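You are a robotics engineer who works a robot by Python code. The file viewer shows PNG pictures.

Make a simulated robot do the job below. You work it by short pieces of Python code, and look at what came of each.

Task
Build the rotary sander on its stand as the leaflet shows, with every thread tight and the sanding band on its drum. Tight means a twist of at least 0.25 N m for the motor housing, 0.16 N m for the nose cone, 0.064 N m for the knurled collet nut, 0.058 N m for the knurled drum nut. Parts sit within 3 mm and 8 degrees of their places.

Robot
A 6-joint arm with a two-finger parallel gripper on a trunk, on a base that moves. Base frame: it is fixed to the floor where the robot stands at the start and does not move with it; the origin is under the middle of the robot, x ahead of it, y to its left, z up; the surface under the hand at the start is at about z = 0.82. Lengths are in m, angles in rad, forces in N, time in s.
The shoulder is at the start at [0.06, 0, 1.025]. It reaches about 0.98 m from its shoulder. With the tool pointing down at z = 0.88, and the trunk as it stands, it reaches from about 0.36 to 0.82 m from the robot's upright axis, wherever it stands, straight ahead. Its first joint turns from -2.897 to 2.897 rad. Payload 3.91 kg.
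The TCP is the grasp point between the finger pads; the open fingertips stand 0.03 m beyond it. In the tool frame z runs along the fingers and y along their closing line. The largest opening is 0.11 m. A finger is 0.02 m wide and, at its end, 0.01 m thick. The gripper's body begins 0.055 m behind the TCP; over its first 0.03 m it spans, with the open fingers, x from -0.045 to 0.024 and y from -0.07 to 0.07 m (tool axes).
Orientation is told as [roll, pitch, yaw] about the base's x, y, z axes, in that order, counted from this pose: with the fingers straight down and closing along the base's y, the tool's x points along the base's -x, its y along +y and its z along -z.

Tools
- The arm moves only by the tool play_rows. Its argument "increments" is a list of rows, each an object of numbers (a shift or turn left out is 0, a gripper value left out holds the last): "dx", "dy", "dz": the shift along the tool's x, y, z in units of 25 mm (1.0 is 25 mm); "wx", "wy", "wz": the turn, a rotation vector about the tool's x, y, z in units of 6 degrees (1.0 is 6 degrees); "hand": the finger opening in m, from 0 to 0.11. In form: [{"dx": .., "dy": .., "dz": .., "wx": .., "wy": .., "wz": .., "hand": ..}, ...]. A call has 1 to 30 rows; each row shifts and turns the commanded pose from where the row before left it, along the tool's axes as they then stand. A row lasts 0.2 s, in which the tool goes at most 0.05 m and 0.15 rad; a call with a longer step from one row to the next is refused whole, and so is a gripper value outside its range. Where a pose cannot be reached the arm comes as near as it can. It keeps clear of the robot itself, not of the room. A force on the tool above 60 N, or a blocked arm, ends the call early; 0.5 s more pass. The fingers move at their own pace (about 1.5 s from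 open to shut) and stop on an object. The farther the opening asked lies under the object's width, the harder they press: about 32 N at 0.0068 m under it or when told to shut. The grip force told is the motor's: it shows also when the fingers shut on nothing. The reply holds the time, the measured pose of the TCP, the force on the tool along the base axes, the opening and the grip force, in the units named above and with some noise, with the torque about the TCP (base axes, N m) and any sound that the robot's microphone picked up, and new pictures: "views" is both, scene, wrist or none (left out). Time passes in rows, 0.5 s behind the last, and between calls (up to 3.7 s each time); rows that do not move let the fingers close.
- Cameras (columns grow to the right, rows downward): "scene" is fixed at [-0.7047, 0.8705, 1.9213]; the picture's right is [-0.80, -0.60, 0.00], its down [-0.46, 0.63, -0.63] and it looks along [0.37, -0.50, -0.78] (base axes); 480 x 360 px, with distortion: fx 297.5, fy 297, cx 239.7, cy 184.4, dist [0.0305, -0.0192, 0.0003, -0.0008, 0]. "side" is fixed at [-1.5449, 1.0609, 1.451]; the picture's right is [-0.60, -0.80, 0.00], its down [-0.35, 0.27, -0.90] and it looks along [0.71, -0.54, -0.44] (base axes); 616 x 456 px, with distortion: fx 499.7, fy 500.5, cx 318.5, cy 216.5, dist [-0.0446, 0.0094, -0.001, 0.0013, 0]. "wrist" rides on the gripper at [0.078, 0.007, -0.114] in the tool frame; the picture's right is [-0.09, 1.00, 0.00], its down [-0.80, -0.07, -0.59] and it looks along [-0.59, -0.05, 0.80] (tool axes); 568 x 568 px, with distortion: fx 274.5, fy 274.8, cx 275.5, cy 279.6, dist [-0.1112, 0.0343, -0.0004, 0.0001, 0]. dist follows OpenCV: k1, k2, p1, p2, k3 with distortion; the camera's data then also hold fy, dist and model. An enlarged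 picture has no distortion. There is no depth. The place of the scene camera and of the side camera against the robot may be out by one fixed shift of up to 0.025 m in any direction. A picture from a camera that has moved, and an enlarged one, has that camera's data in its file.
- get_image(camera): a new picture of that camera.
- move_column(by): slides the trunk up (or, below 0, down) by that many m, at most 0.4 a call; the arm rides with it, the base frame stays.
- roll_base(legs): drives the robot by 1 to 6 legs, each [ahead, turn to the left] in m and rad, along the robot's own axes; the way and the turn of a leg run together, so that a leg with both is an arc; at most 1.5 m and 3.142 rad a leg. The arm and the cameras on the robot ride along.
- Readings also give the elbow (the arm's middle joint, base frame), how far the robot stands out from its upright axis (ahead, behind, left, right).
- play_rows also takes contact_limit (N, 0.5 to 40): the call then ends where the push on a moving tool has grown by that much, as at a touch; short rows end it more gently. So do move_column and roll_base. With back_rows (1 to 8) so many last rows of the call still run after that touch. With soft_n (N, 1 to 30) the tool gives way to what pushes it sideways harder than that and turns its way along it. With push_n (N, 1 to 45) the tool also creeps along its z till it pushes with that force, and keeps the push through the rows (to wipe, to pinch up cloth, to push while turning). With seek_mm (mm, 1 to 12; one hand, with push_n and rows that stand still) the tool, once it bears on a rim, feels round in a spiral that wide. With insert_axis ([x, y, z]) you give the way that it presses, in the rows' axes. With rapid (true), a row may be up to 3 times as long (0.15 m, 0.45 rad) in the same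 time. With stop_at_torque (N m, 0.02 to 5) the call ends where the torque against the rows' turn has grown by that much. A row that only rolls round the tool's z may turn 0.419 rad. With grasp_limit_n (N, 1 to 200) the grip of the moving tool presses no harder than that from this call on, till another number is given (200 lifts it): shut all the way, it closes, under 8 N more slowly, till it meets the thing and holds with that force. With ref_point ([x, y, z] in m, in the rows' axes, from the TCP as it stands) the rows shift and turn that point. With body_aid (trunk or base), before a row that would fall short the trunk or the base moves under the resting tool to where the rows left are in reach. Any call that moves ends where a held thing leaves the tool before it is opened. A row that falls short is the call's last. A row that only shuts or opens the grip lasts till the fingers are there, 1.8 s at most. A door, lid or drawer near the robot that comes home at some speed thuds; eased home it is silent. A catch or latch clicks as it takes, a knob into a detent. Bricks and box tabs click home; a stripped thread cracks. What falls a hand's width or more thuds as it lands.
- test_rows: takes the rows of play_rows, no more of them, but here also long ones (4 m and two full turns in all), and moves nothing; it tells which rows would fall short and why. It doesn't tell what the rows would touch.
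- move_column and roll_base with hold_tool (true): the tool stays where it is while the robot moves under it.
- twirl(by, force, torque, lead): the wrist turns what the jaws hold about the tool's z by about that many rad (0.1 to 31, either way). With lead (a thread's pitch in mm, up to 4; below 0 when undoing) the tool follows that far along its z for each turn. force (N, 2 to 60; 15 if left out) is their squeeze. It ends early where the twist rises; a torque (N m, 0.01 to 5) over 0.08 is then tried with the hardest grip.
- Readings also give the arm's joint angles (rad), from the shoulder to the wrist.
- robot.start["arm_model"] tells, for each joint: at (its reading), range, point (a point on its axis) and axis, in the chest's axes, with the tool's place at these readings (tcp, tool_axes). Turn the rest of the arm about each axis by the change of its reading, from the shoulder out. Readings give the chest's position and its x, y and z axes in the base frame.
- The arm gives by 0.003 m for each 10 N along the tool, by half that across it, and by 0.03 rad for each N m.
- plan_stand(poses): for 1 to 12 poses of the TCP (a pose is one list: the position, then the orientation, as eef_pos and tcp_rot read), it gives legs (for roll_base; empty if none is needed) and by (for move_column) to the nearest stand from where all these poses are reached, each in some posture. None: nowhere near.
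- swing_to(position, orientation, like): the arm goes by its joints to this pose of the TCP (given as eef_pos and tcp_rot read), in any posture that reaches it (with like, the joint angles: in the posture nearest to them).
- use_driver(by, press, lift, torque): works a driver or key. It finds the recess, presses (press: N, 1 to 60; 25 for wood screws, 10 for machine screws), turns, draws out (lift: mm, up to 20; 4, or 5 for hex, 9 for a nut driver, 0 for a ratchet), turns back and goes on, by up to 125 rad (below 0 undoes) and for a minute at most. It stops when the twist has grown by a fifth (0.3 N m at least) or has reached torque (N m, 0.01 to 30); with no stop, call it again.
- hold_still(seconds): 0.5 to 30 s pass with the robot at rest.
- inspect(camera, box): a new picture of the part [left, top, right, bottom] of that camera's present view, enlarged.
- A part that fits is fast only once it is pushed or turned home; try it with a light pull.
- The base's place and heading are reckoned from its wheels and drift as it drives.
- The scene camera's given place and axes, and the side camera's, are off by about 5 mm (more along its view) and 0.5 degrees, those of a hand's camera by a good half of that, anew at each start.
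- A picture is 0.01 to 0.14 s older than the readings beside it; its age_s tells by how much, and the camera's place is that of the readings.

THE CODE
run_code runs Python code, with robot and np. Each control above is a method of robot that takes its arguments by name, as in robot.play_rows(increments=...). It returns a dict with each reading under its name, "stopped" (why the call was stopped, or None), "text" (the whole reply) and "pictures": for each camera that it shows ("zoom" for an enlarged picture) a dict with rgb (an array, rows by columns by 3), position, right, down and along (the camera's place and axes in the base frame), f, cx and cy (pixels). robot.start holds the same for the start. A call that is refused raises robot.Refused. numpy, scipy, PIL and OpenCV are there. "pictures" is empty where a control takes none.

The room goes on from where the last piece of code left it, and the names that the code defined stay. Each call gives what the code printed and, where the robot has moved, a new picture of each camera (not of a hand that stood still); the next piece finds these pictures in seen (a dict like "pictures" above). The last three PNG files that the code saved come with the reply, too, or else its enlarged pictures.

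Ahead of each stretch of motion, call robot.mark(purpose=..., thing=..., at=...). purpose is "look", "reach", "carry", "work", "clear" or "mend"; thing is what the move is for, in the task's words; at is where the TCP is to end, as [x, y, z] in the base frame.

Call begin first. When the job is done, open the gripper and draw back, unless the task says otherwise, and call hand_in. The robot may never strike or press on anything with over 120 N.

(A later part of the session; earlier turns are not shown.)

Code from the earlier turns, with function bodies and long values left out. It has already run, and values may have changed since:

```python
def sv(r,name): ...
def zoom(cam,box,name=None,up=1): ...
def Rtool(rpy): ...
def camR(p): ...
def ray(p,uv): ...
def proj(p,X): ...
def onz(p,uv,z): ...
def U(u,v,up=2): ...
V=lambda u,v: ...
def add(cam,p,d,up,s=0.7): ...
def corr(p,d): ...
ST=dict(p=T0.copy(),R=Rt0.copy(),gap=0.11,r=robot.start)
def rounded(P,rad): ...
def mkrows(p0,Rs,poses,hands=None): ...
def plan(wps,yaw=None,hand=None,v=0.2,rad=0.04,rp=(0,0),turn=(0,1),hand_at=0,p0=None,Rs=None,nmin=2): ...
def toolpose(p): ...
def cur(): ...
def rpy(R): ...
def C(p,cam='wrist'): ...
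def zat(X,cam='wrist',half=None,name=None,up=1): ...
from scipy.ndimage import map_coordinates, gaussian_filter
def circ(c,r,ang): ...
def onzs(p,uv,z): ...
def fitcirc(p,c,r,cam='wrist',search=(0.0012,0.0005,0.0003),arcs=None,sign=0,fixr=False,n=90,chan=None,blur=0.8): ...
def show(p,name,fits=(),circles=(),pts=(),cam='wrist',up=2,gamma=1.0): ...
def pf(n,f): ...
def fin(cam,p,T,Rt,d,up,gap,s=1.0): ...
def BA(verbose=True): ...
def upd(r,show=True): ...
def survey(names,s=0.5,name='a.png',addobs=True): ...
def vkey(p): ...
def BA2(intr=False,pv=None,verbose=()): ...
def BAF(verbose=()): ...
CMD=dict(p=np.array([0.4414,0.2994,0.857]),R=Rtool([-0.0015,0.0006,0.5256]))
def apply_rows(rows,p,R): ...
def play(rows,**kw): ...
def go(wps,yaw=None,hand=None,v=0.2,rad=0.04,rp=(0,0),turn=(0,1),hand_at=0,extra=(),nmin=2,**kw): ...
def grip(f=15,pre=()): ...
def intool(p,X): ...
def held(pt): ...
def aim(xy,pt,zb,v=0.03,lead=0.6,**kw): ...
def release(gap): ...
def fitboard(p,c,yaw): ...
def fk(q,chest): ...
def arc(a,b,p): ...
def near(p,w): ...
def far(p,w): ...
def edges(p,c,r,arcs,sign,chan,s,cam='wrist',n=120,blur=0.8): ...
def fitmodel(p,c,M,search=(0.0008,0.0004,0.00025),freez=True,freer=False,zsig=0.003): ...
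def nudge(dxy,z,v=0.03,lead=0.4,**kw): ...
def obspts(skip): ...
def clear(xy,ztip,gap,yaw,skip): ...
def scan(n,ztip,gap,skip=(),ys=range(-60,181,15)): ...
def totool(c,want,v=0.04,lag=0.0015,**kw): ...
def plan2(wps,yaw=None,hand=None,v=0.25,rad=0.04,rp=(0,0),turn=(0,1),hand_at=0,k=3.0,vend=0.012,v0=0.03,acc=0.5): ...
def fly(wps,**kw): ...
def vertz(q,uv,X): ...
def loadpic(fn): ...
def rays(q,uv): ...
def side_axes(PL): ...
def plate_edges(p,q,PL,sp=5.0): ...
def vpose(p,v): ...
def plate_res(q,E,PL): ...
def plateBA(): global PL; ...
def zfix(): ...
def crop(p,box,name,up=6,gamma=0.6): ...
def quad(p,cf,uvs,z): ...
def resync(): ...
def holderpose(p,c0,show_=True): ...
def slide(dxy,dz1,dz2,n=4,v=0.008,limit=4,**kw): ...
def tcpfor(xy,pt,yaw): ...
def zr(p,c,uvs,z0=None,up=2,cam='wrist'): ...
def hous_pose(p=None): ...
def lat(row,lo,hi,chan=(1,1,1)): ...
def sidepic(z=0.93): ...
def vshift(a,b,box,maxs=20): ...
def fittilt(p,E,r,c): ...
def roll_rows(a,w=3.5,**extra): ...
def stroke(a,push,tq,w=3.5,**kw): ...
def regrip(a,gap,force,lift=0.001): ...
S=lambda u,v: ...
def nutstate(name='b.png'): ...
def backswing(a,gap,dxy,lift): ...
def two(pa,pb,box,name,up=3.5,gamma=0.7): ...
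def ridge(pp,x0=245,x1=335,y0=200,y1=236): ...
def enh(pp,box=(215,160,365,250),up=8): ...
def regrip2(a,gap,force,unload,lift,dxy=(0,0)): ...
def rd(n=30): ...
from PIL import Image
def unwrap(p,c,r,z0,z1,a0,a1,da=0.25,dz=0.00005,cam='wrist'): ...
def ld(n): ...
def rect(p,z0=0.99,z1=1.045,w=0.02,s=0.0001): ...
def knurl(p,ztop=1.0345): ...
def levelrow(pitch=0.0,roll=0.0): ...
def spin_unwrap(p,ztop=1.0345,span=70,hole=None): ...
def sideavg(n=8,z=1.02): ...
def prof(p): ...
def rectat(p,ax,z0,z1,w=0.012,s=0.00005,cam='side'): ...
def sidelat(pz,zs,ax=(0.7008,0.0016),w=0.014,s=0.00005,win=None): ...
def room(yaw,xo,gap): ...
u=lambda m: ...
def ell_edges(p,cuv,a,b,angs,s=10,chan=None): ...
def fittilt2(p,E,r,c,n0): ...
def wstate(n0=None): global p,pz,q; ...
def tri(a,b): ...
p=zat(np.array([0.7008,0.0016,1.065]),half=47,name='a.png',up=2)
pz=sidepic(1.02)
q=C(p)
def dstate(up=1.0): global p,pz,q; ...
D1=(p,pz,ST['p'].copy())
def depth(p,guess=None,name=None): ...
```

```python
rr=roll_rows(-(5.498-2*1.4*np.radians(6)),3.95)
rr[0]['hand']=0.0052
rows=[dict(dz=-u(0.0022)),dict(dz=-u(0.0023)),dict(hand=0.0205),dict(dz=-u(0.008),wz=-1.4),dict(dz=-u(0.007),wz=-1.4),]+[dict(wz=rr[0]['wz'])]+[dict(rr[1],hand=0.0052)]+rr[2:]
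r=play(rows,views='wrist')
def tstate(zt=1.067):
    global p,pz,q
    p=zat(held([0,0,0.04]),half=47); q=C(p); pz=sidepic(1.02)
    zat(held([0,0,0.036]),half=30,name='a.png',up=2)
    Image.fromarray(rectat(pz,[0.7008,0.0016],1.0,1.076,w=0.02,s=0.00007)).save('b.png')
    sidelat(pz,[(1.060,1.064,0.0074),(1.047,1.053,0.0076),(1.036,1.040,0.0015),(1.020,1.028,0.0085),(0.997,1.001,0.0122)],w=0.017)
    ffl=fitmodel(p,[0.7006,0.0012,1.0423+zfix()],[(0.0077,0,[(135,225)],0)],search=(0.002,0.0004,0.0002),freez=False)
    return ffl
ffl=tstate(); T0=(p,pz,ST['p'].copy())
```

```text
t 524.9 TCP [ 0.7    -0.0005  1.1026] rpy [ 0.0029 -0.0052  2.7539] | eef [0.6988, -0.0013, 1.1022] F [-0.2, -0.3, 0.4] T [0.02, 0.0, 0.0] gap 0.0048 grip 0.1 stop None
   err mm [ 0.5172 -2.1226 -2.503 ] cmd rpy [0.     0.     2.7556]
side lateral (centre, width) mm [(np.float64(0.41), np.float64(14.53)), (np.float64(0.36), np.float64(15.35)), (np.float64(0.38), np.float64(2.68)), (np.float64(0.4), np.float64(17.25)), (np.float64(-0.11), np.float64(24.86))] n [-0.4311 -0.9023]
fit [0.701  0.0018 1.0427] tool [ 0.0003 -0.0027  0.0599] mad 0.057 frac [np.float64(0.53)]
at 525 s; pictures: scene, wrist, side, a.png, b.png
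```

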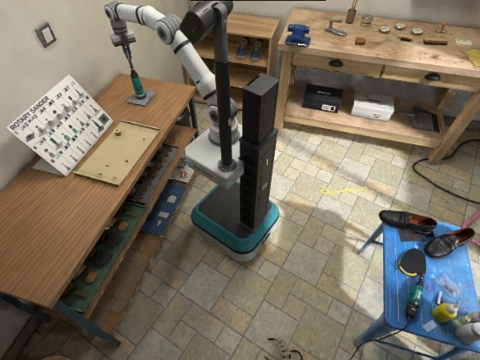

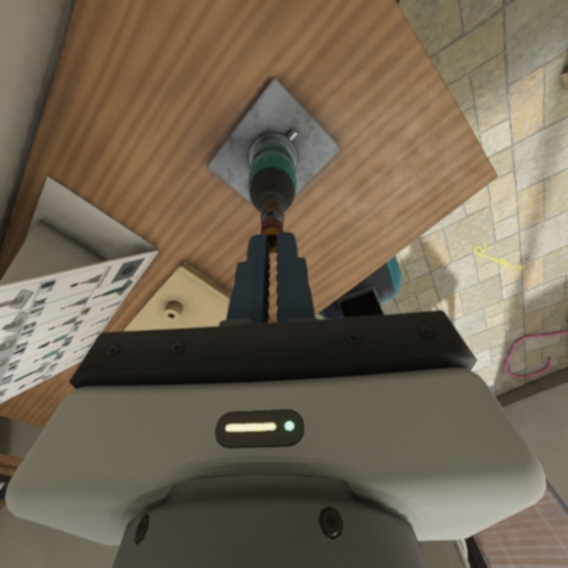

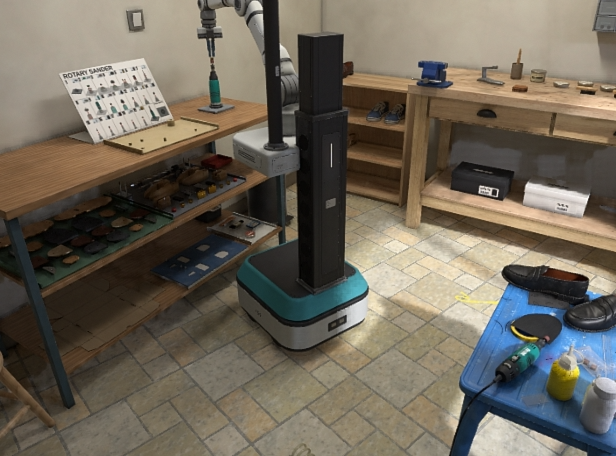

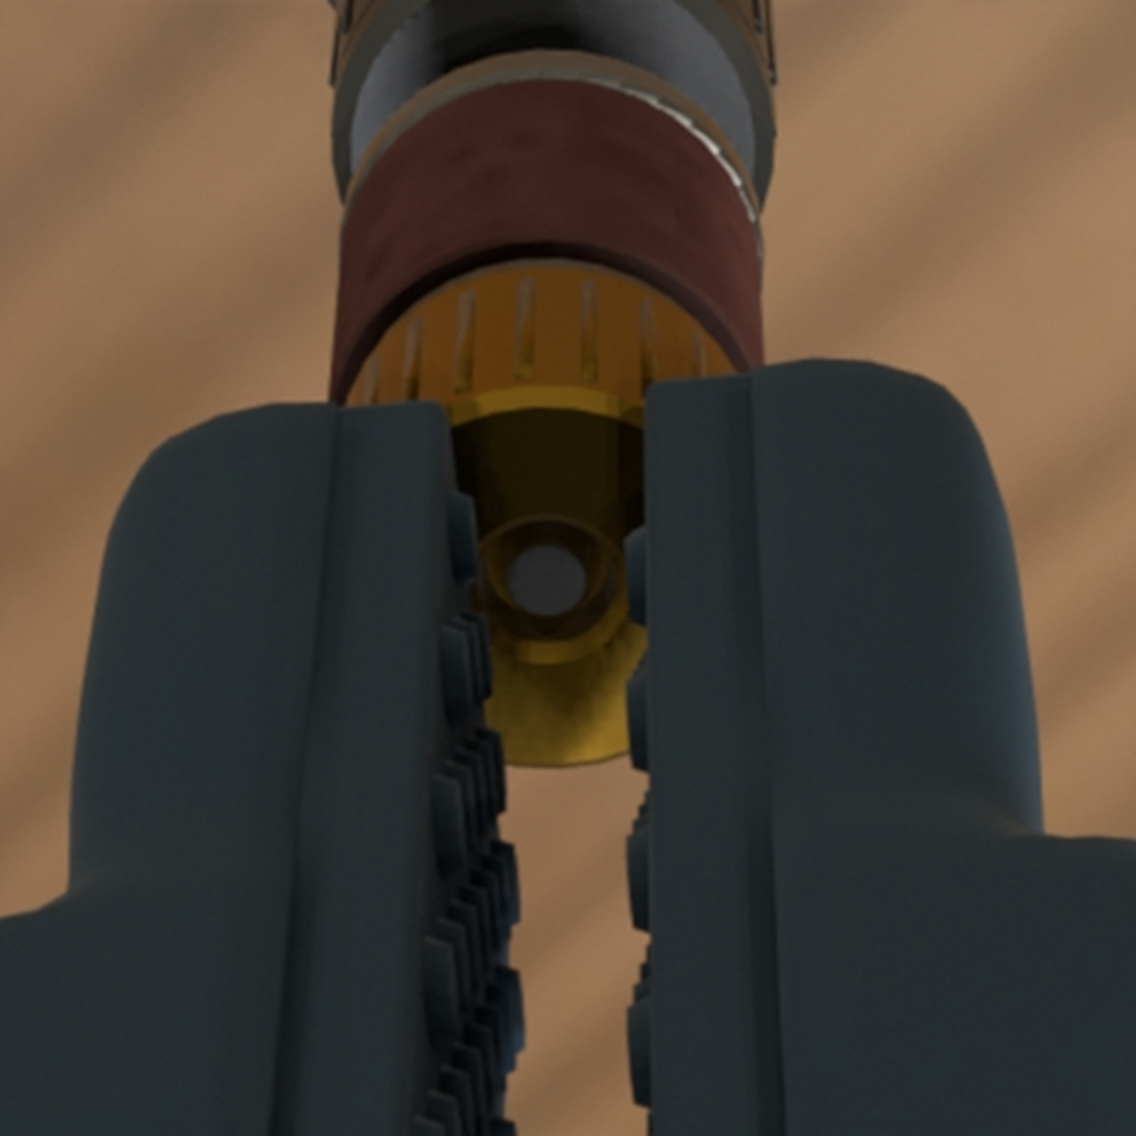

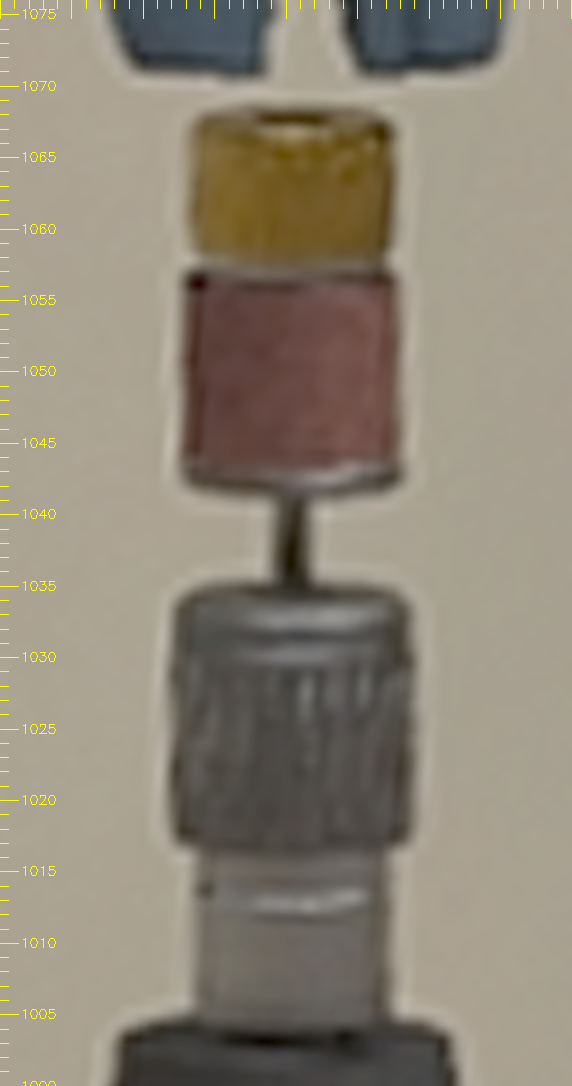

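```python
def gauge(name='a.png',ztop=1.0675):
    """close-up through the finger gap: nut top, shaft tip, and the turn of knurls"""
    pg=zat(held([0,0,0.036]),half=47); q=C(pg); g=pg['rgb'].astype(float)
    c0=held([0,-0.0005,0.0]); c0[2]=min(ztop+zfix(),ST['p'][2]-0.0299); uv=proj(q,c0)
    yy,xx=np.mgrid[:g.shape[0],:g.shape[1]]
    m=(np.hypot(xx-uv[0],yy-uv[1])<30)&(abs(g[...,0]-g[...,2])<0.16*g[...,0])&(g[...,0]>28)
    import scipy.ndimage as ndi
    m=ndi.binary_opening(m,iterations=3); lab,n=ndi.label(m); k=np.argmin([abs((lab==i+1).sum()-290) for i in range(n)])+1; t=np.array([xx[lab==k].mean(),yy[lab==k].mean()])
    c1=onz(q,t,c0[2]-0.0004); c1[2]=c0[2]
    ft=fitmodel(pg,c1-[0,0,0.0004],[(0.0011,0,None,0)],search=(0.0004,0.0002),freez=False); t=ft['uv']
    f=fitmodel(pg,c1,[(0.0069,0,[(-14,14)],0),(0.0069,0,[(165,195)],0),(0.00279,0,[(-50,50),(130,230)],0)],search=(0.0004,0.0002),freez=False)
    print('tip below nut top mm %.2f'%(1000*(f['c'][2]-vertz(q,t,f['c']))))
    show(pg,name,fits=[f,ft],up=2,gamma=0.6); return pg,f
G0=gauge()
```

```text
fit [0.7005 0.     1.0675] tool [ 0.0005 -0.0008  0.0351] mad 0.051 frac [np.float64(0.67)] 
fit [0.7003 0.0003 1.0679] tool [ 0.0002 -0.001   0.0347] mad 0.040 frac [np.float64(1.0), np.float64(0.2), np.float64(0.66)] 
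tip below nut top mm 0.95
at 525 s; pictures: a.png
```

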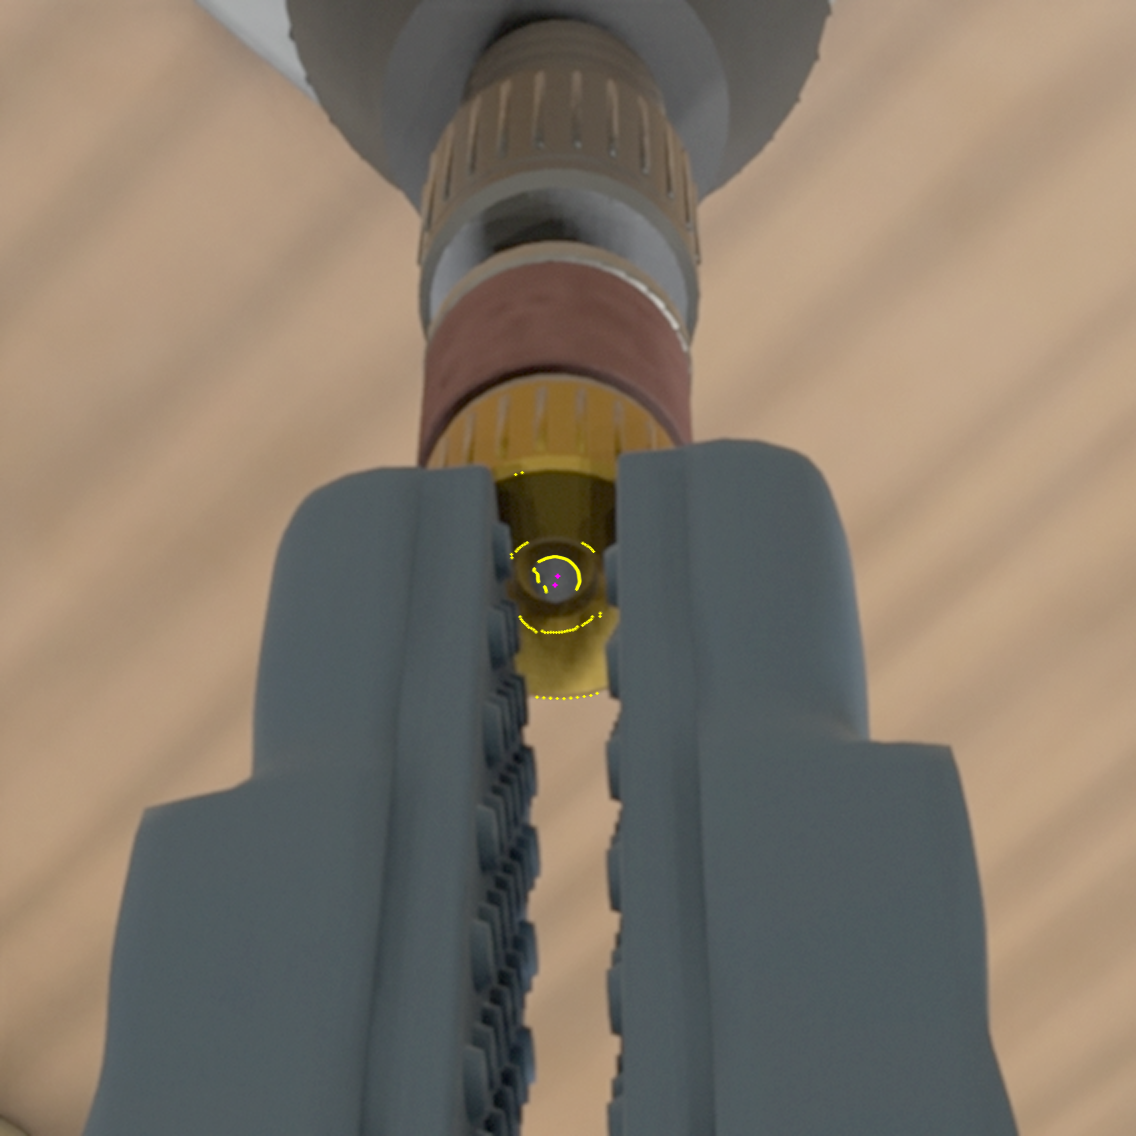

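```python
resync()
r=nudge((0.0005,0.0006),CMD['p'][2]-0.009,v=0.015,lead=0.3,contact_limit=4,views='wrist')
def phases(name='c.png',prev=()):
    pg=zat(held([0,0,0.045]),half=47); q=C(pg); zt=ST['p'][2]-0.030
    cd=fitmodel(pg,[*held([0,0,0.03])[:2],zt],[(0.0069,0,[(-14,14)],0),(0.0074,-0.0087,[(135,225)],0)],search=(0.0018,0.0005,0.0002),freez=False)
    zc=zt-0.0328
    cc=fitmodel(pg,[*cd['c'][:2],zc],[(0.0085,-0.0165,[(130,230)],0),(0.0085,-0.001,[(140,220)],0)],search=(0.0012,0.0004,0.0002),freez=False)
    az=np.degrees(np.arctan2(*(q['position'][:2]-cd['c'][:2])[::-1]))
    ud,A,Z=unwrap(pg,cd['c'],0.0074,zt-0.0085,zt-0.001,az-60,az+60,dz=0.0001)
    cb=0.55*cd['c']+0.45*cc['c']
    ub,_,_=unwrap(pg,cb,0.00765,zt-0.0235,zt-0.0115,az-60,az+60,dz=0.00005)
    uc,_,Zc=unwrap(pg,cc['c'],0.0085,zc-0.017,zc-0.003,az-60,az+60,dz=0.0001)
    def ph(u_,N):
        g=u_.astype(float).mean(-1); g=gaussian_filter(g,(2,1.5))-gaussian_filter(g,(2,20)); g=np.abs(g).mean(0); w=np.exp(-((A-az)/32)**4); g=(g-np.average(g,weights=w))*w
        z=(g*np.exp(1j*np.radians(A-az)*N)).sum(); return (np.degrees(np.angle(z))/N)%(360/N),abs(z)
    print('az %.1f'%az,'drum-nut knurl',[np.round(ph(ud,N),1) for N in(22,)],'collet-nut knurl',np.round(ph(uc,24),1))
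    g=ub.astype(float)[...,0]; g=gaussian_filter(g,4)/gaussian_filter(g,(30,60)); t=np.clip(128+(g-1)*1500,0,255).astype(np.uint8)
    tile=np.vstack([(255*(ud/255.)**0.6).astype(np.uint8),np.dstack([t]*3),(255*(uc/255.)**0.6).astype(np.uint8)])
    Image.fromarray(np.hstack(list(prev)+[tile])).save(name); show(pg,'a.png',fits=[cd,cc],up=2,gamma=0.6); return tile
TL=[phases()]
pz=sidepic(1.02); SZ=[rectat(pz,[0.7008,0.0016],1.0,1.076,w=0.016,s=0.00007)]; Image.fromarray(np.hstack(SZ)).save('b.png')
```

```text
t 526.5 TCP [0.7009 0.0037 1.0994] rpy [ 0.0021 -0.0046  2.7529] | eef [0.6995, 0.0014, 1.0987] F [0.1, -0.4, 1.3] T [0.01, -0.03, -0.02] gap 0.0048 grip 0.1 stop stopped in row 5: the force on the tool changed by as much as was asked; the commanded pose now lies on the row's line, as far along as the tool got
  >> stopped in row 5: the force on the tool changed by as much as was asked; the commanded pose now lies on the row's line, as far along as the tool got
   err mm [0.8506 1.4962 0.    ] cmd rpy [0.     0.     2.7556]
fit [0.701  0.0024 1.0694] tool [0.0008 0.0011 0.03  ] mad 0.058 frac [np.float64(0.3), np.float64(1.0)] 
fit [0.7009 0.0025 1.0366] tool [0.0008 0.001  0.0628] mad 0.018 frac [np.float64(0.71), np.float64(1.0)] 
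az -27.3 drum-nut knurl [array([  5.1, 101.9])] collet-nut knurl [  7.9 177.3]
at 526 s; pictures: scene, wrist, side, c.png, a.png, b.png
```

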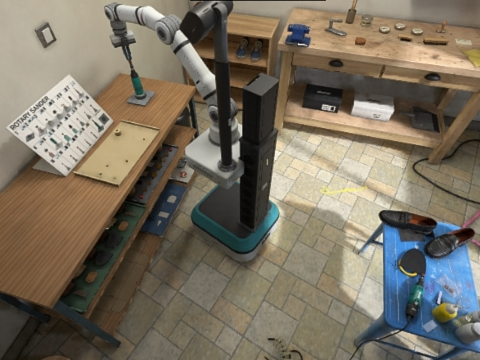

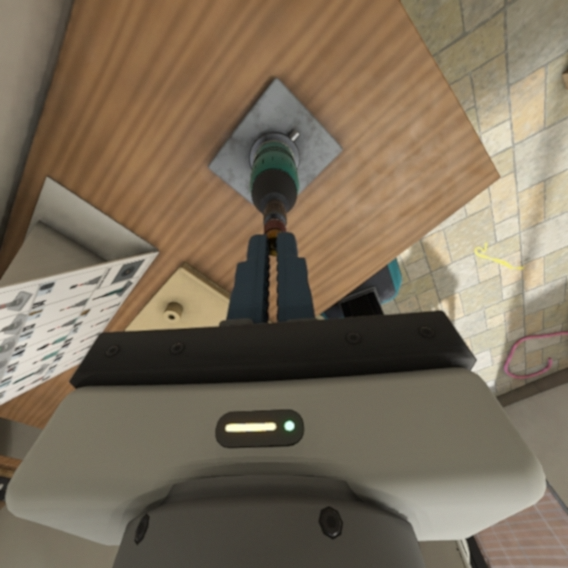

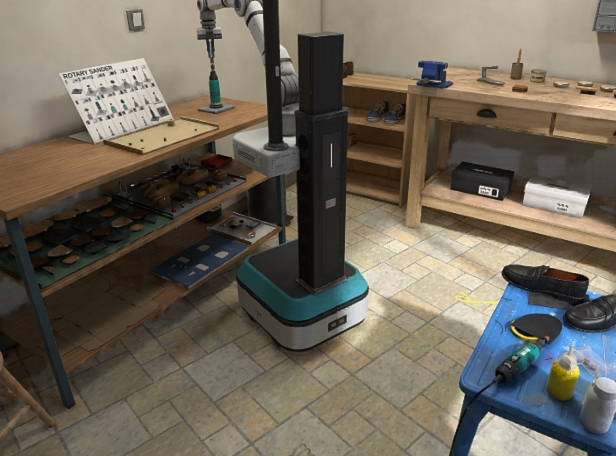

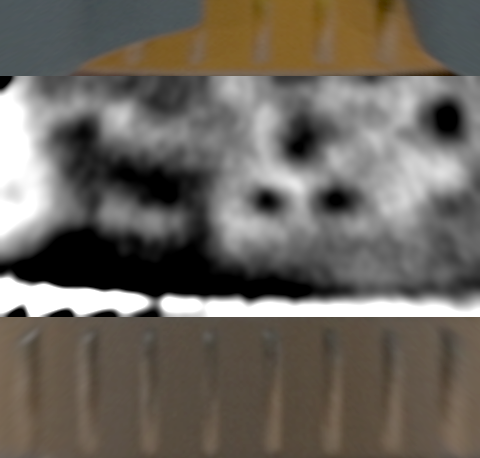

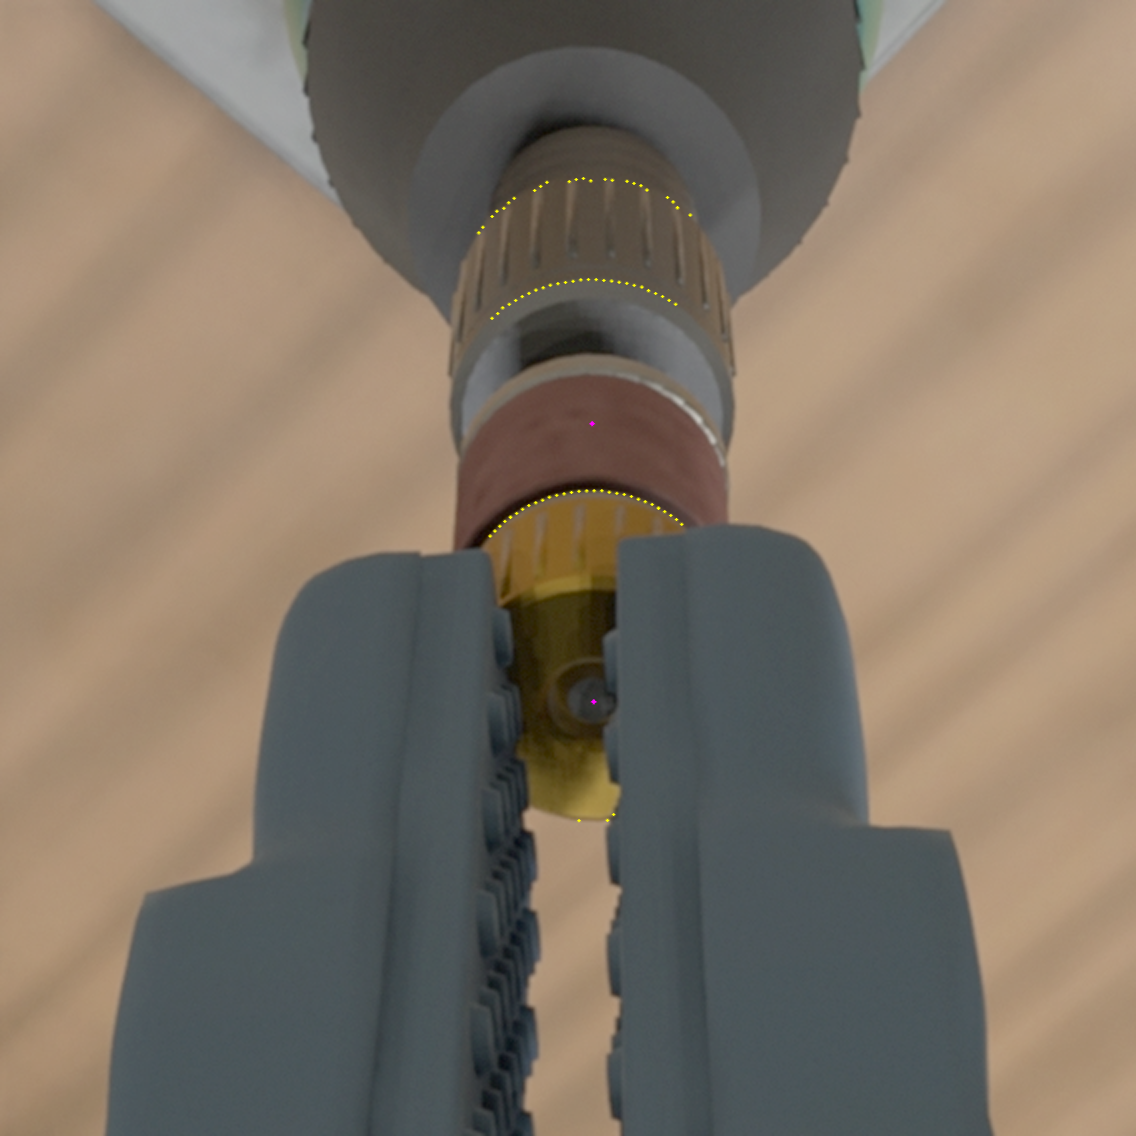

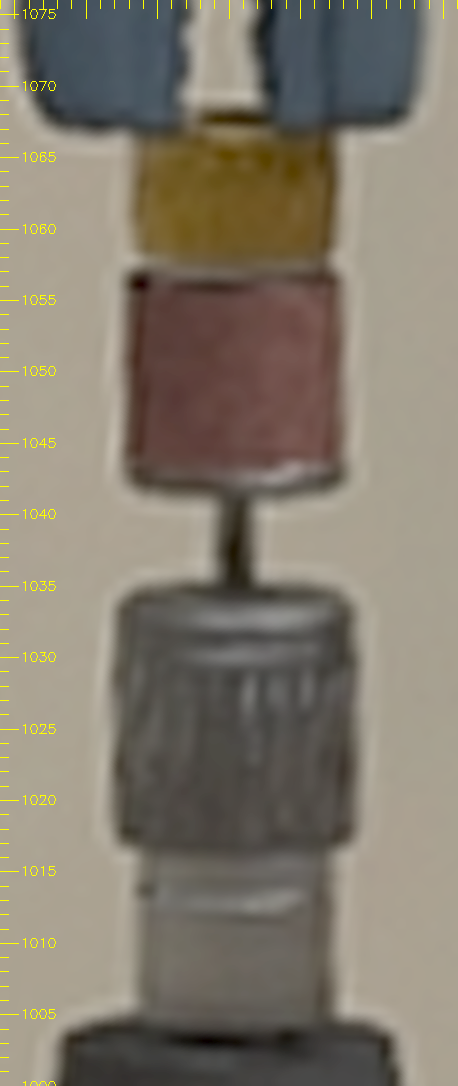

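```python
def leanrow(a):
    w=ST['R'].T@np.array([0,a,0])/np.radians(6); return dict(wx=float(w[0]),wy=float(w[1]))
RP=[0.0008,0.0011,0.03]
rows=[leanrow(0.008)]+[dict()]*4+[dict(wz=w_) for w_ in (0.3,0.7,1.1,1.3,1.1,0.7,0.3)]
print(np.degrees(sum(x.get('wz',0) for x in rows)*np.radians(6)))
r=robot.play_rows(increments=rows,push_n=25,stop_at_torque=0.075,ref_point=RP,views='wrist'); upd(r)
TL.append(phases(prev=TL[-2:]))
pz=sidepic(1.02); SZ.append(rectat(pz,[0.7008,0.0016],1.0,1.076,w=0.016,s=0.00007)); Image.fromarray(np.hstack(SZ[-3:])).save('b.png')
```

```text
33.0
t 529.2 TCP [0.7    0.0025 1.0986] rpy [0.0036 0.0034 2.1804] | eef [0.6999, 0.002, 1.0983] F [-1.0, -0.1, 25.2] T [-0.08, 0.02, 0.04] gap 0.0048 grip 0.0 stop None
fit [0.6994 0.0012 1.0686] tool [0.0007 0.0011 0.03  ] mad 0.033 frac [np.float64(0.7), np.float64(0.97)] 
fit [0.6996 0.0012 1.0358] tool [0.0006 0.0008 0.0628] mad 0.017 frac [np.float64(0.38), np.float64(1.0)] 
az -60.1 drum-nut knurl [array([ 5.1, 88.5])] collet-nut knurl [  9.6 201.3]
at 529 s; pictures: scene, wrist, side, c.png, a.png, b.png
```

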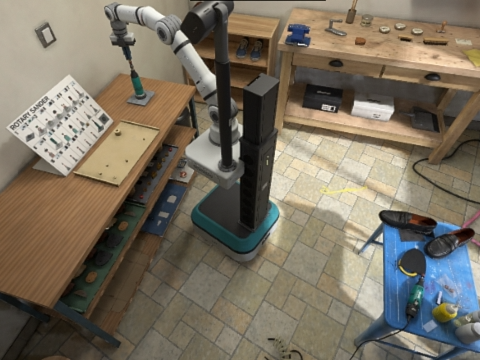

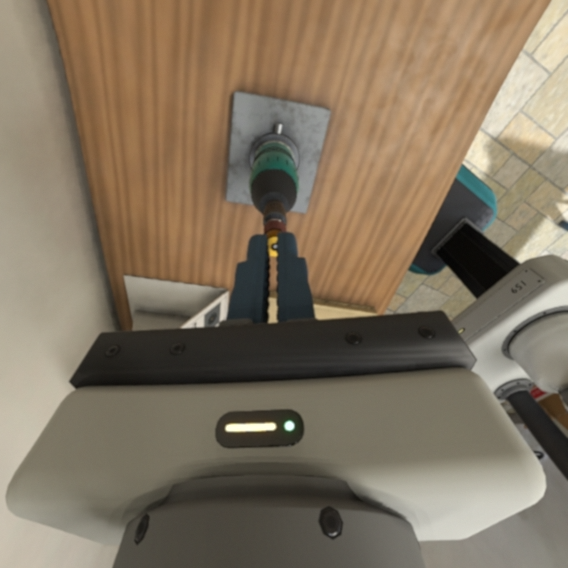

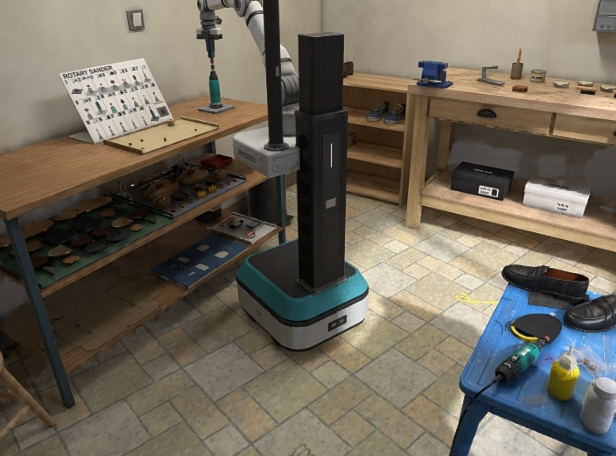

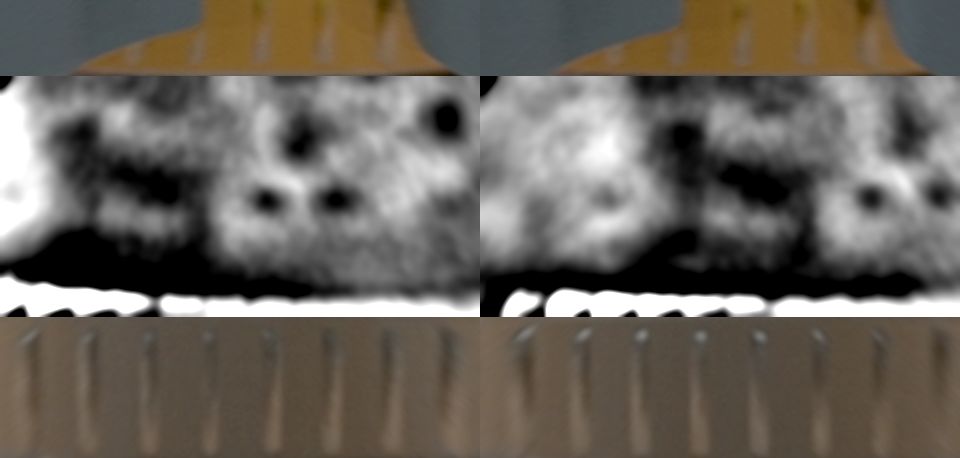

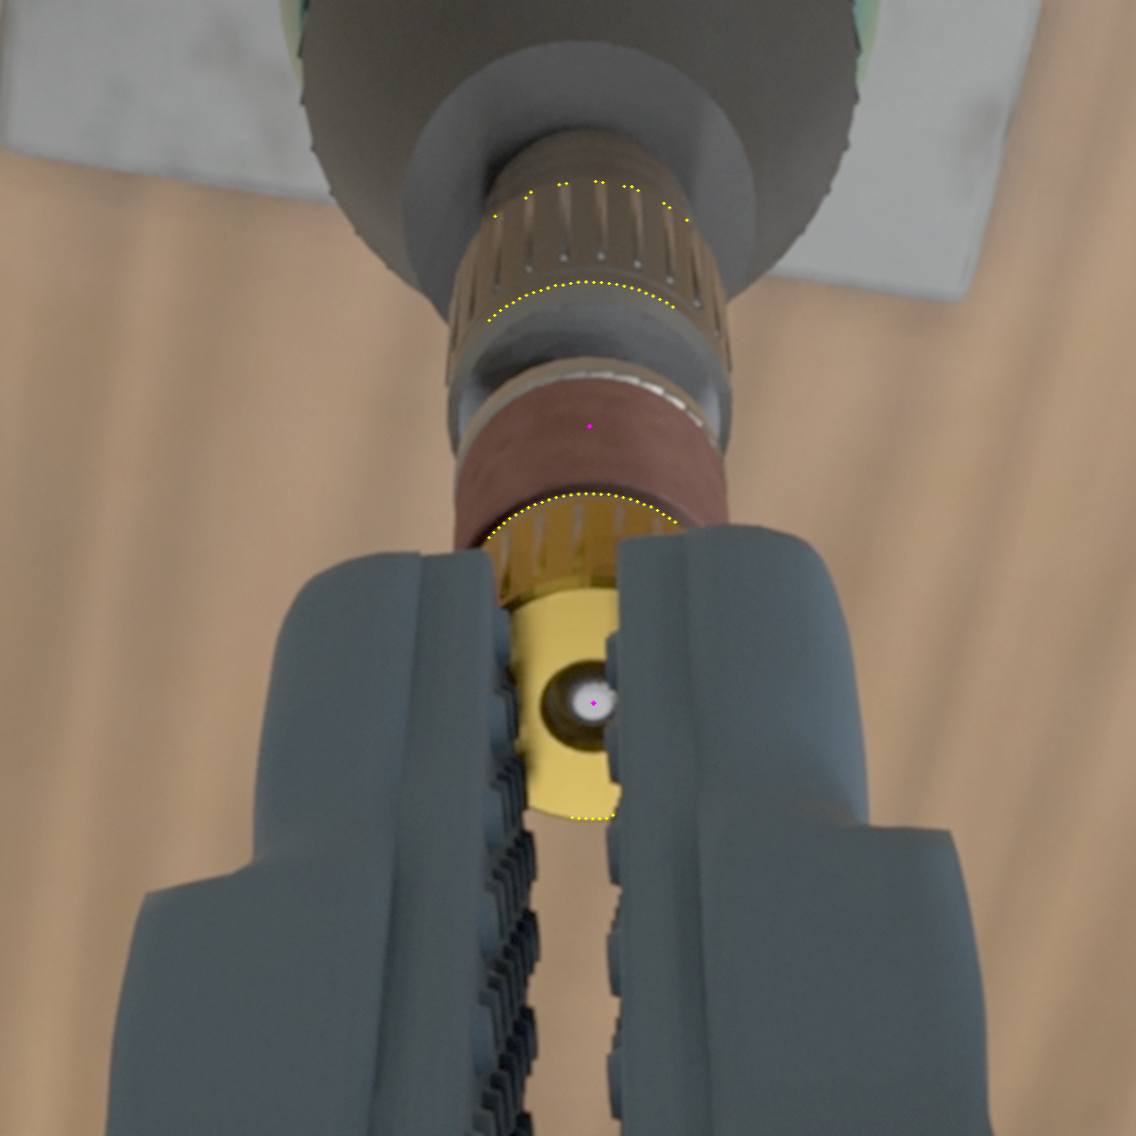

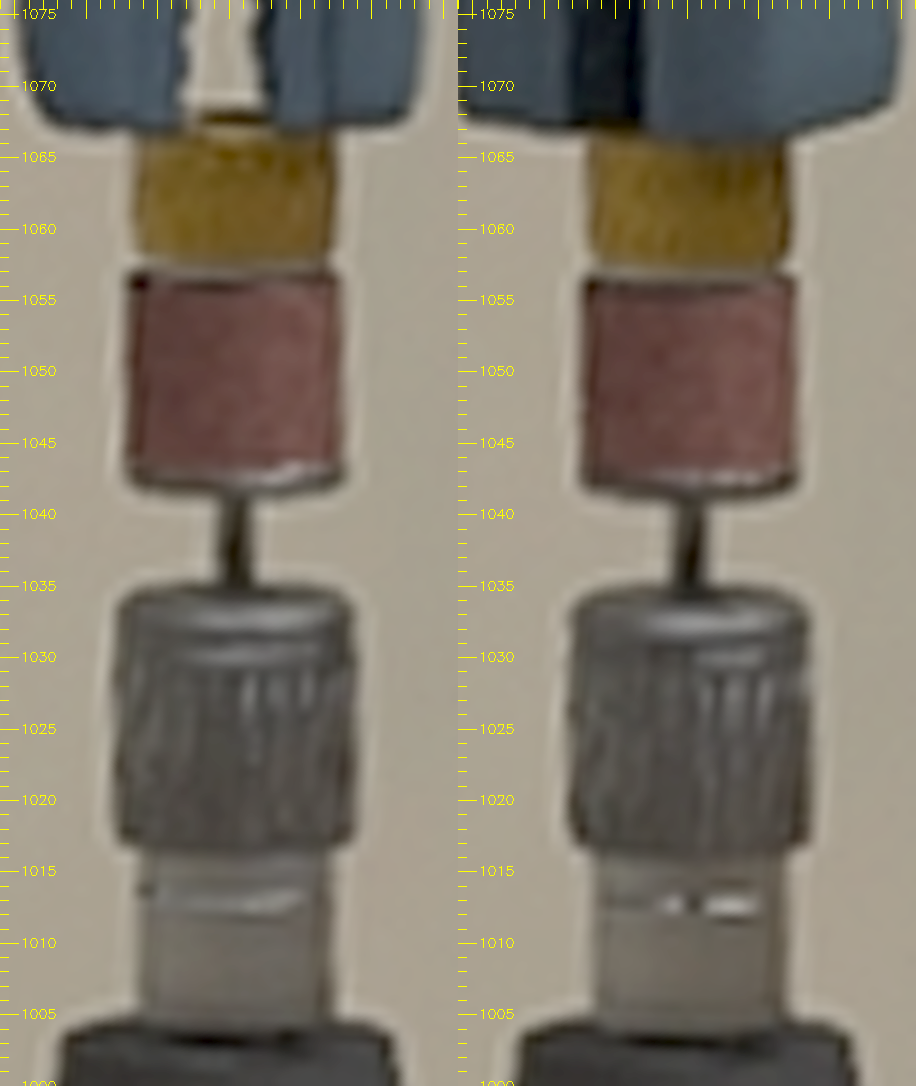

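```python
print({k:v for k,v in ST.items() if k not in ('pictures','text')})
w=robot.get_image(camera='wrist')
print(w['text'])
from PIL import Image
Image.fromarray(w['pictures']['wrist']['rgb']).save('w.png')
```

```text
{'p': array([0.7   , 0.0025, 1.0986]), 'R': array([[ 0.5726, -0.8199, -0.001 ],
       [-0.8199, -0.5725, -0.0049],
       [ 0.0034,  0.0036, -1.    ]]), 'gap': 0.0048, 'r': {'stopped': None, 'text': "time: 529.2\neef_pos: [0.6999, 0.002, 1.0983]\ntcp_rot: [0.003, 0.003, 2.183]\nwrist_force: [-1.0, -0.1, 25.2]\nft_torque: [-0.08, 0.02, 0.04]\nfinger_gap: 0.0048\ngrip_force: 0.0\njoint angles: [-0.003, 0.646, 0.0, 1.08, -0.005, 1.419, -2.176]\nelbow: [0.3311, 0.0045, 1.3232]\njoints allow a turn about the tool's z of: [5.061, -0.698]\ntrunk travel left (down, up): [-0.45, 0.16]\nrobot x, y, heading: [0.0005, -0.0013, 0.003]\nstands out: [0.76, 0.26, 0.263, 0.263]\nchest position: [-0.0014, 0.0004, 1.025]\nchest axes: [[1.0, 0.0, 0.0021], [0.0, 1.0, -0.0002], [-0.0021, 0.0002, 1.0]]", 'time': 529.2, 'eef_pos': [0.6999, 0.002, 1.0983], 'tcp_rot': [0.003, 0.003, 2.183], 'wrist_force': [-1.0, -0.1, 25.2], 'ft_torque': [-0.08, 0.02, 0.04], 'finger_gap': 0.0048, 'grip_force': 0.0, 'joint angles': [-0.003, 0.646, 0.0, 1.08, -0.005, 1.419, -2.176], 'elbow': [0.3311, 0.0045, 1.3232], "joints allow a turn about the tool's z of": [5.061, -0.698], 'trunk travel left (down, up)': [-0.45, 0.16], 'robot x, y, heading': [0.0005, -0.0013, 0.003], 'stands out': [0.76, 0.26, 0.263, 0.263], 'chest position': [-0.0014, 0.0004, 1.025], 'chest axes': [[1.0, 0.0, 0.0021], [0.0, 1.0, -0.0002], [-0.0021, 0.0002, 1.0]], 'pictures': {'wrist': {'position': array([ 0.7391, -0.0648,  1.2129]), 'right': array([-0.8669, -0.4983,  0.0033]), 'down': array([-0.4005,  0.7007,  0.5905]), 'along':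 array([-0.2966,  0.5107, -0.807 ]), 'f': 274.5, 'cx': 275.5, 'cy': 279.6, 'fy': 274.8, 'dist': array([-0.1112,  0.0343, -0.0004,  0.0001,  0.    ]), 'model': 'radial', 'age_s': 0.047, 'rgb': array([[[142, 134, 115],
        [142, 134, 115],
        [143, 134, 116],
        ...,
        [184, 175, 150],
        [182, 173, 148],
        [183, 174, 148]],

       [[143, 135, 115],
        [143, 134, 115],
        [143, 134, 116],
        ...,
        [184, 175, 150],
        [182, 173, 148],
        [182, 173, 148]],

       [[144, 137, 116],
        [142, 134, 116],
        [142, 133, 116],
        ...,
        [185, 176, 151],
        [183, 174, 149],
        [181, 173, 147]],

       ...,

       [[169, 162, 146],
        [170, 163, 148],
        [168, 161, 147],
        ...,
        [114, 111, 102],
        [113, 110, 100],
        [113, 109, 100]],

       [[168, 162, 145],
        [168, 161, 146],
        [168, 161, 147],
        ...,
        [112, 109, 100],
        [112, 108,  99],
        [113, 110, 100]],

       [[167, 161, 144],
        [168, 162, 146],
        [167, 160, 146],
        ...,
        [113, 110, 101],
        [113, 110, 101],
        [112, 110, 100]]], shape=(568, 568, 3), dtype=uint8)}}}, 'pic': {'position': array([ 0.7391, -0.0648,  1.2129]), 'right': array([-0.8669, -0.4983,  0.0033]), 'down': array([-0.4005,  0.7007,  0.5905]), 'along': array([-0.2966,  0.5107, -0.807 ]), 'f': 274.5, 'cx': 275.5, 'cy': 279.6, 'fy': 274.8, 'dist': array([-0.1112,  0.0343, -0.0004,  0.0001,  0.    ]), 'model': 'radial', 'age_s': 0.047, 'rgb': array([[[148, 139, 119],
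        [147, 138, 119],
        [147, 137, 119],
        ...,
        [192, 182, 157],
        [191, 181, 155],
        [191, 181, 154]],

       [[147, 138, 119],
        [147, 138, 120],
        [147, 137, 119],
        ...,
        [191, 182, 157],
        [190, 180, 154],
        [189, 179, 152]],

       [[148, 139, 121],
        [147, 138, 120],
        [147, 139, 120],
        ...,
        [190, 181, 155],
        [190, 181, 155],
        [187, 177, 151]],

       ...,

       [[174, 166, 150],
        [175, 167, 151],
        [174, 166, 151],
        ...,
        [118, 115, 106],
        [117, 114, 105],
        [116, 113, 104]],

       [[174, 165, 150],
        [176, 167, 152],
        [173, 165, 150],
        ...,
        [116, 113, 103],
        [117, 114, 105],
        [117, 113, 104]],

       [[175, 167, 151],
        [174, 165, 150],
        [174, 165, 150],
        ...,
        [117, 114, 104],
        [117, 113, 105],
        [118, 115, 106]]], shape=(568, 568, 3), dtype=uint8)}}
taken
at 529 s; pictures: w.png
```

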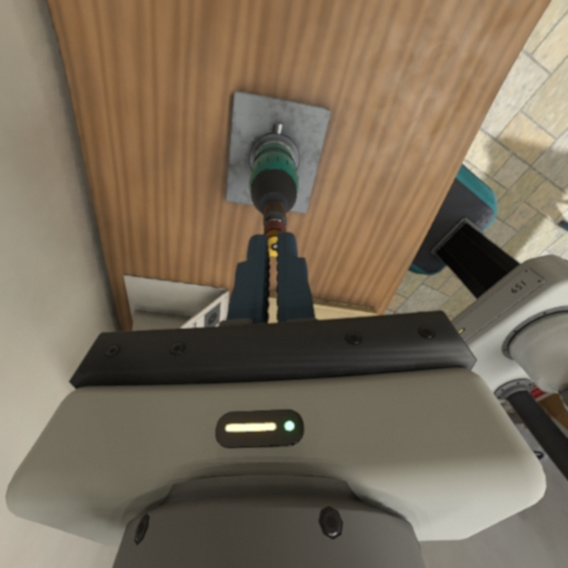

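```python
robot.mark(purpose='work',thing='knurled drum nut',at=[0.700,0.002,1.098])
RP=[0.0008,0.0011,0.03]
lr=leanrow(0.011)
rows=[{k:v/3 for k,v in lr.items()} for _ in range(3)]+[{}]+[dict(wz=v) for v in [0.4,0.8,1.1]+[1.3]*14+[0.9,0.5,0.2]]
print(len(rows),sum(r.get('wz',0) for r in rows)*np.radians(6))
r=robot.play_rows(increments=rows,push_n=45,stop_at_torque=0.09,ref_point=RP); upd(r)
TL.append(phases(prev=TL[-2:]))
```

```text
24 2.3143065881444813
t 534.5 TCP [ 0.6998 -0.0002  1.0939] rpy [-0.0001 -0.0036 -0.1376] | eef [0.6991, -0.0015, 1.0947] F [-0.3, 1.5, 45.2] T [0.09, 0.01, 0.03] gap 0.0048 grip 0.1 stop None
  >> heard: pop
fit [0.6996 0.0007 1.0639] tool [0.0005 0.0008 0.03  ] mad 0.015 frac [np.float64(0.0), np.float64(1.0)] 
fit [0.7002 0.0016 1.0311] tool [0.0001 0.0018 0.0628] mad 0.105 frac [np.float64(0.62), np.float64(0.59)] 
az 166.6 drum-nut knurl [array([  5.1, 169. ])] collet-nut knurl [ 11.5 148.3]
at 535 s; pictures: scene, wrist, side, c.png, a.png
```

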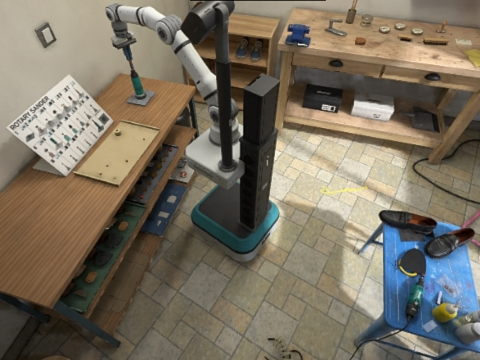

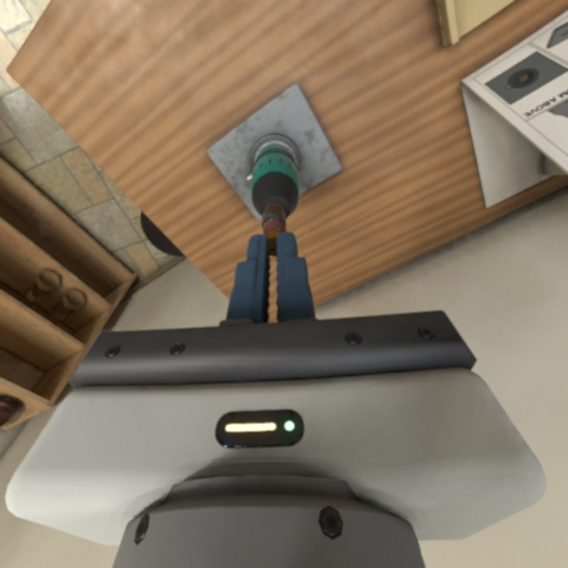

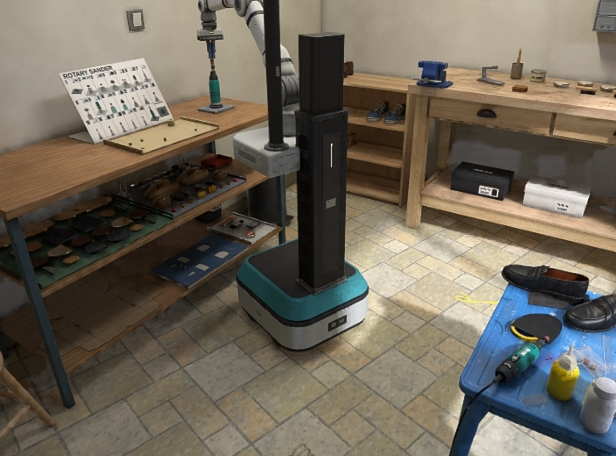

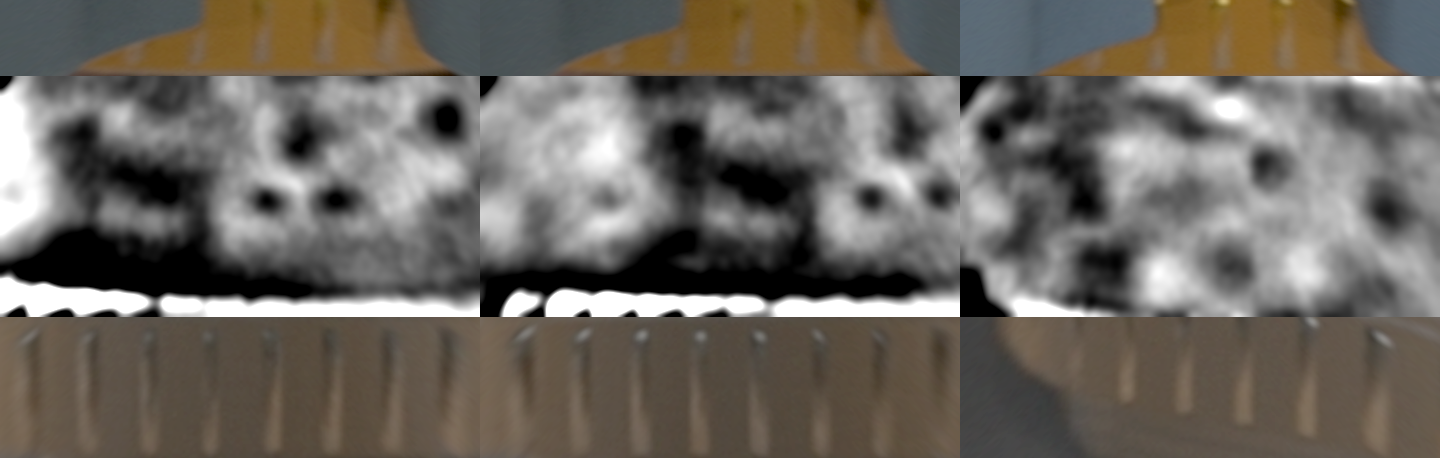

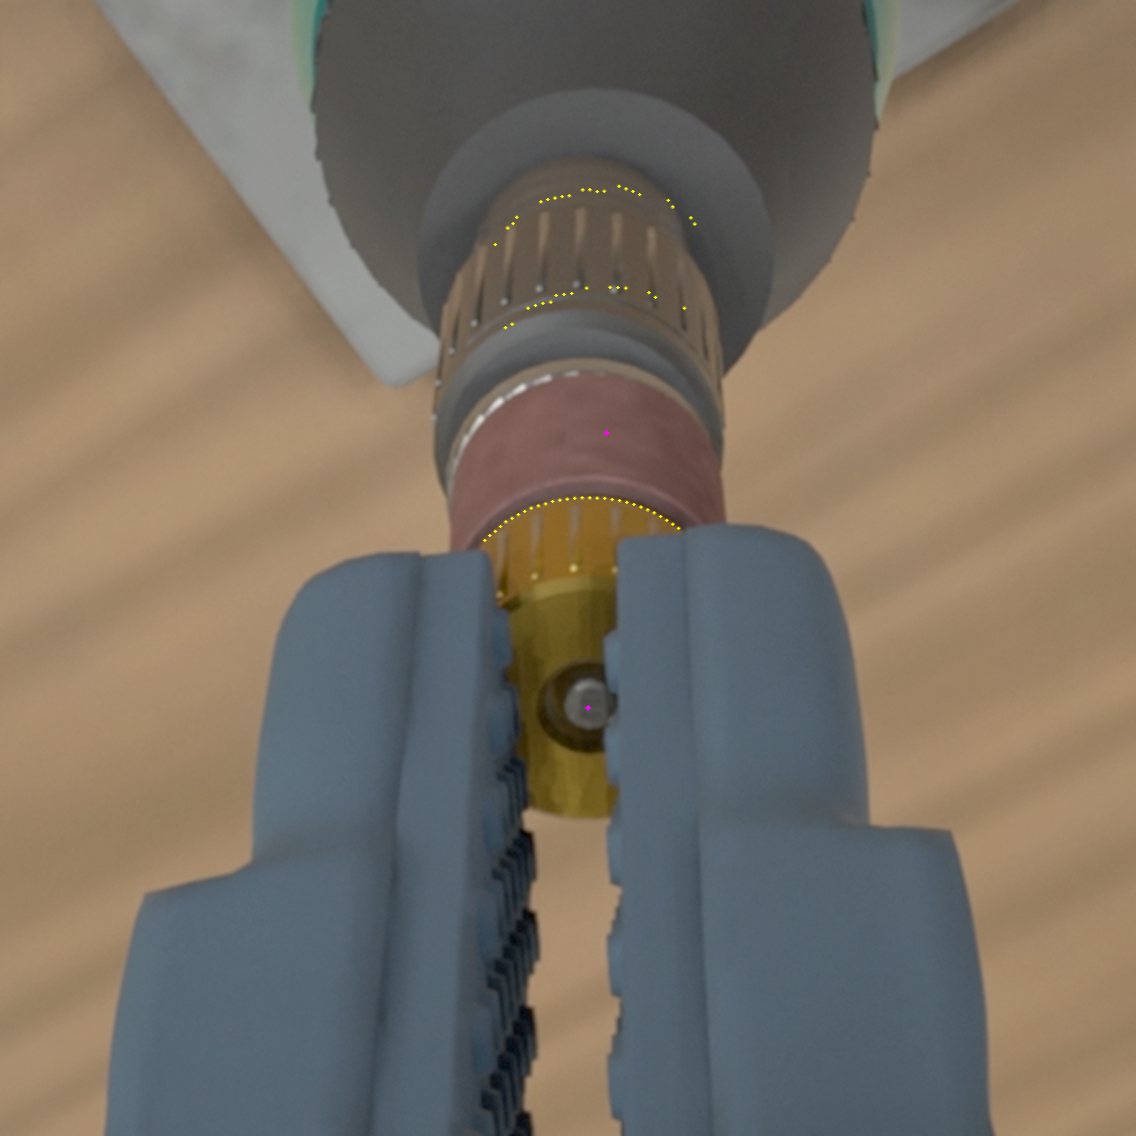

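```python
pz=sidepic(1.045)
h=SZ[0].shape[0]
im=rectat(pz,[0.7008,0.0016],0.999,1.075,w=0.016,s=0.00007)
print(im.shape)
SZ.append(im)
Image.fromarray(np.hstack([s[:min(h,im.shape[0])] for s in SZ])).save('s.png')
```

```text
(1086, 458, 3)
at 535 s; pictures: s.png
```

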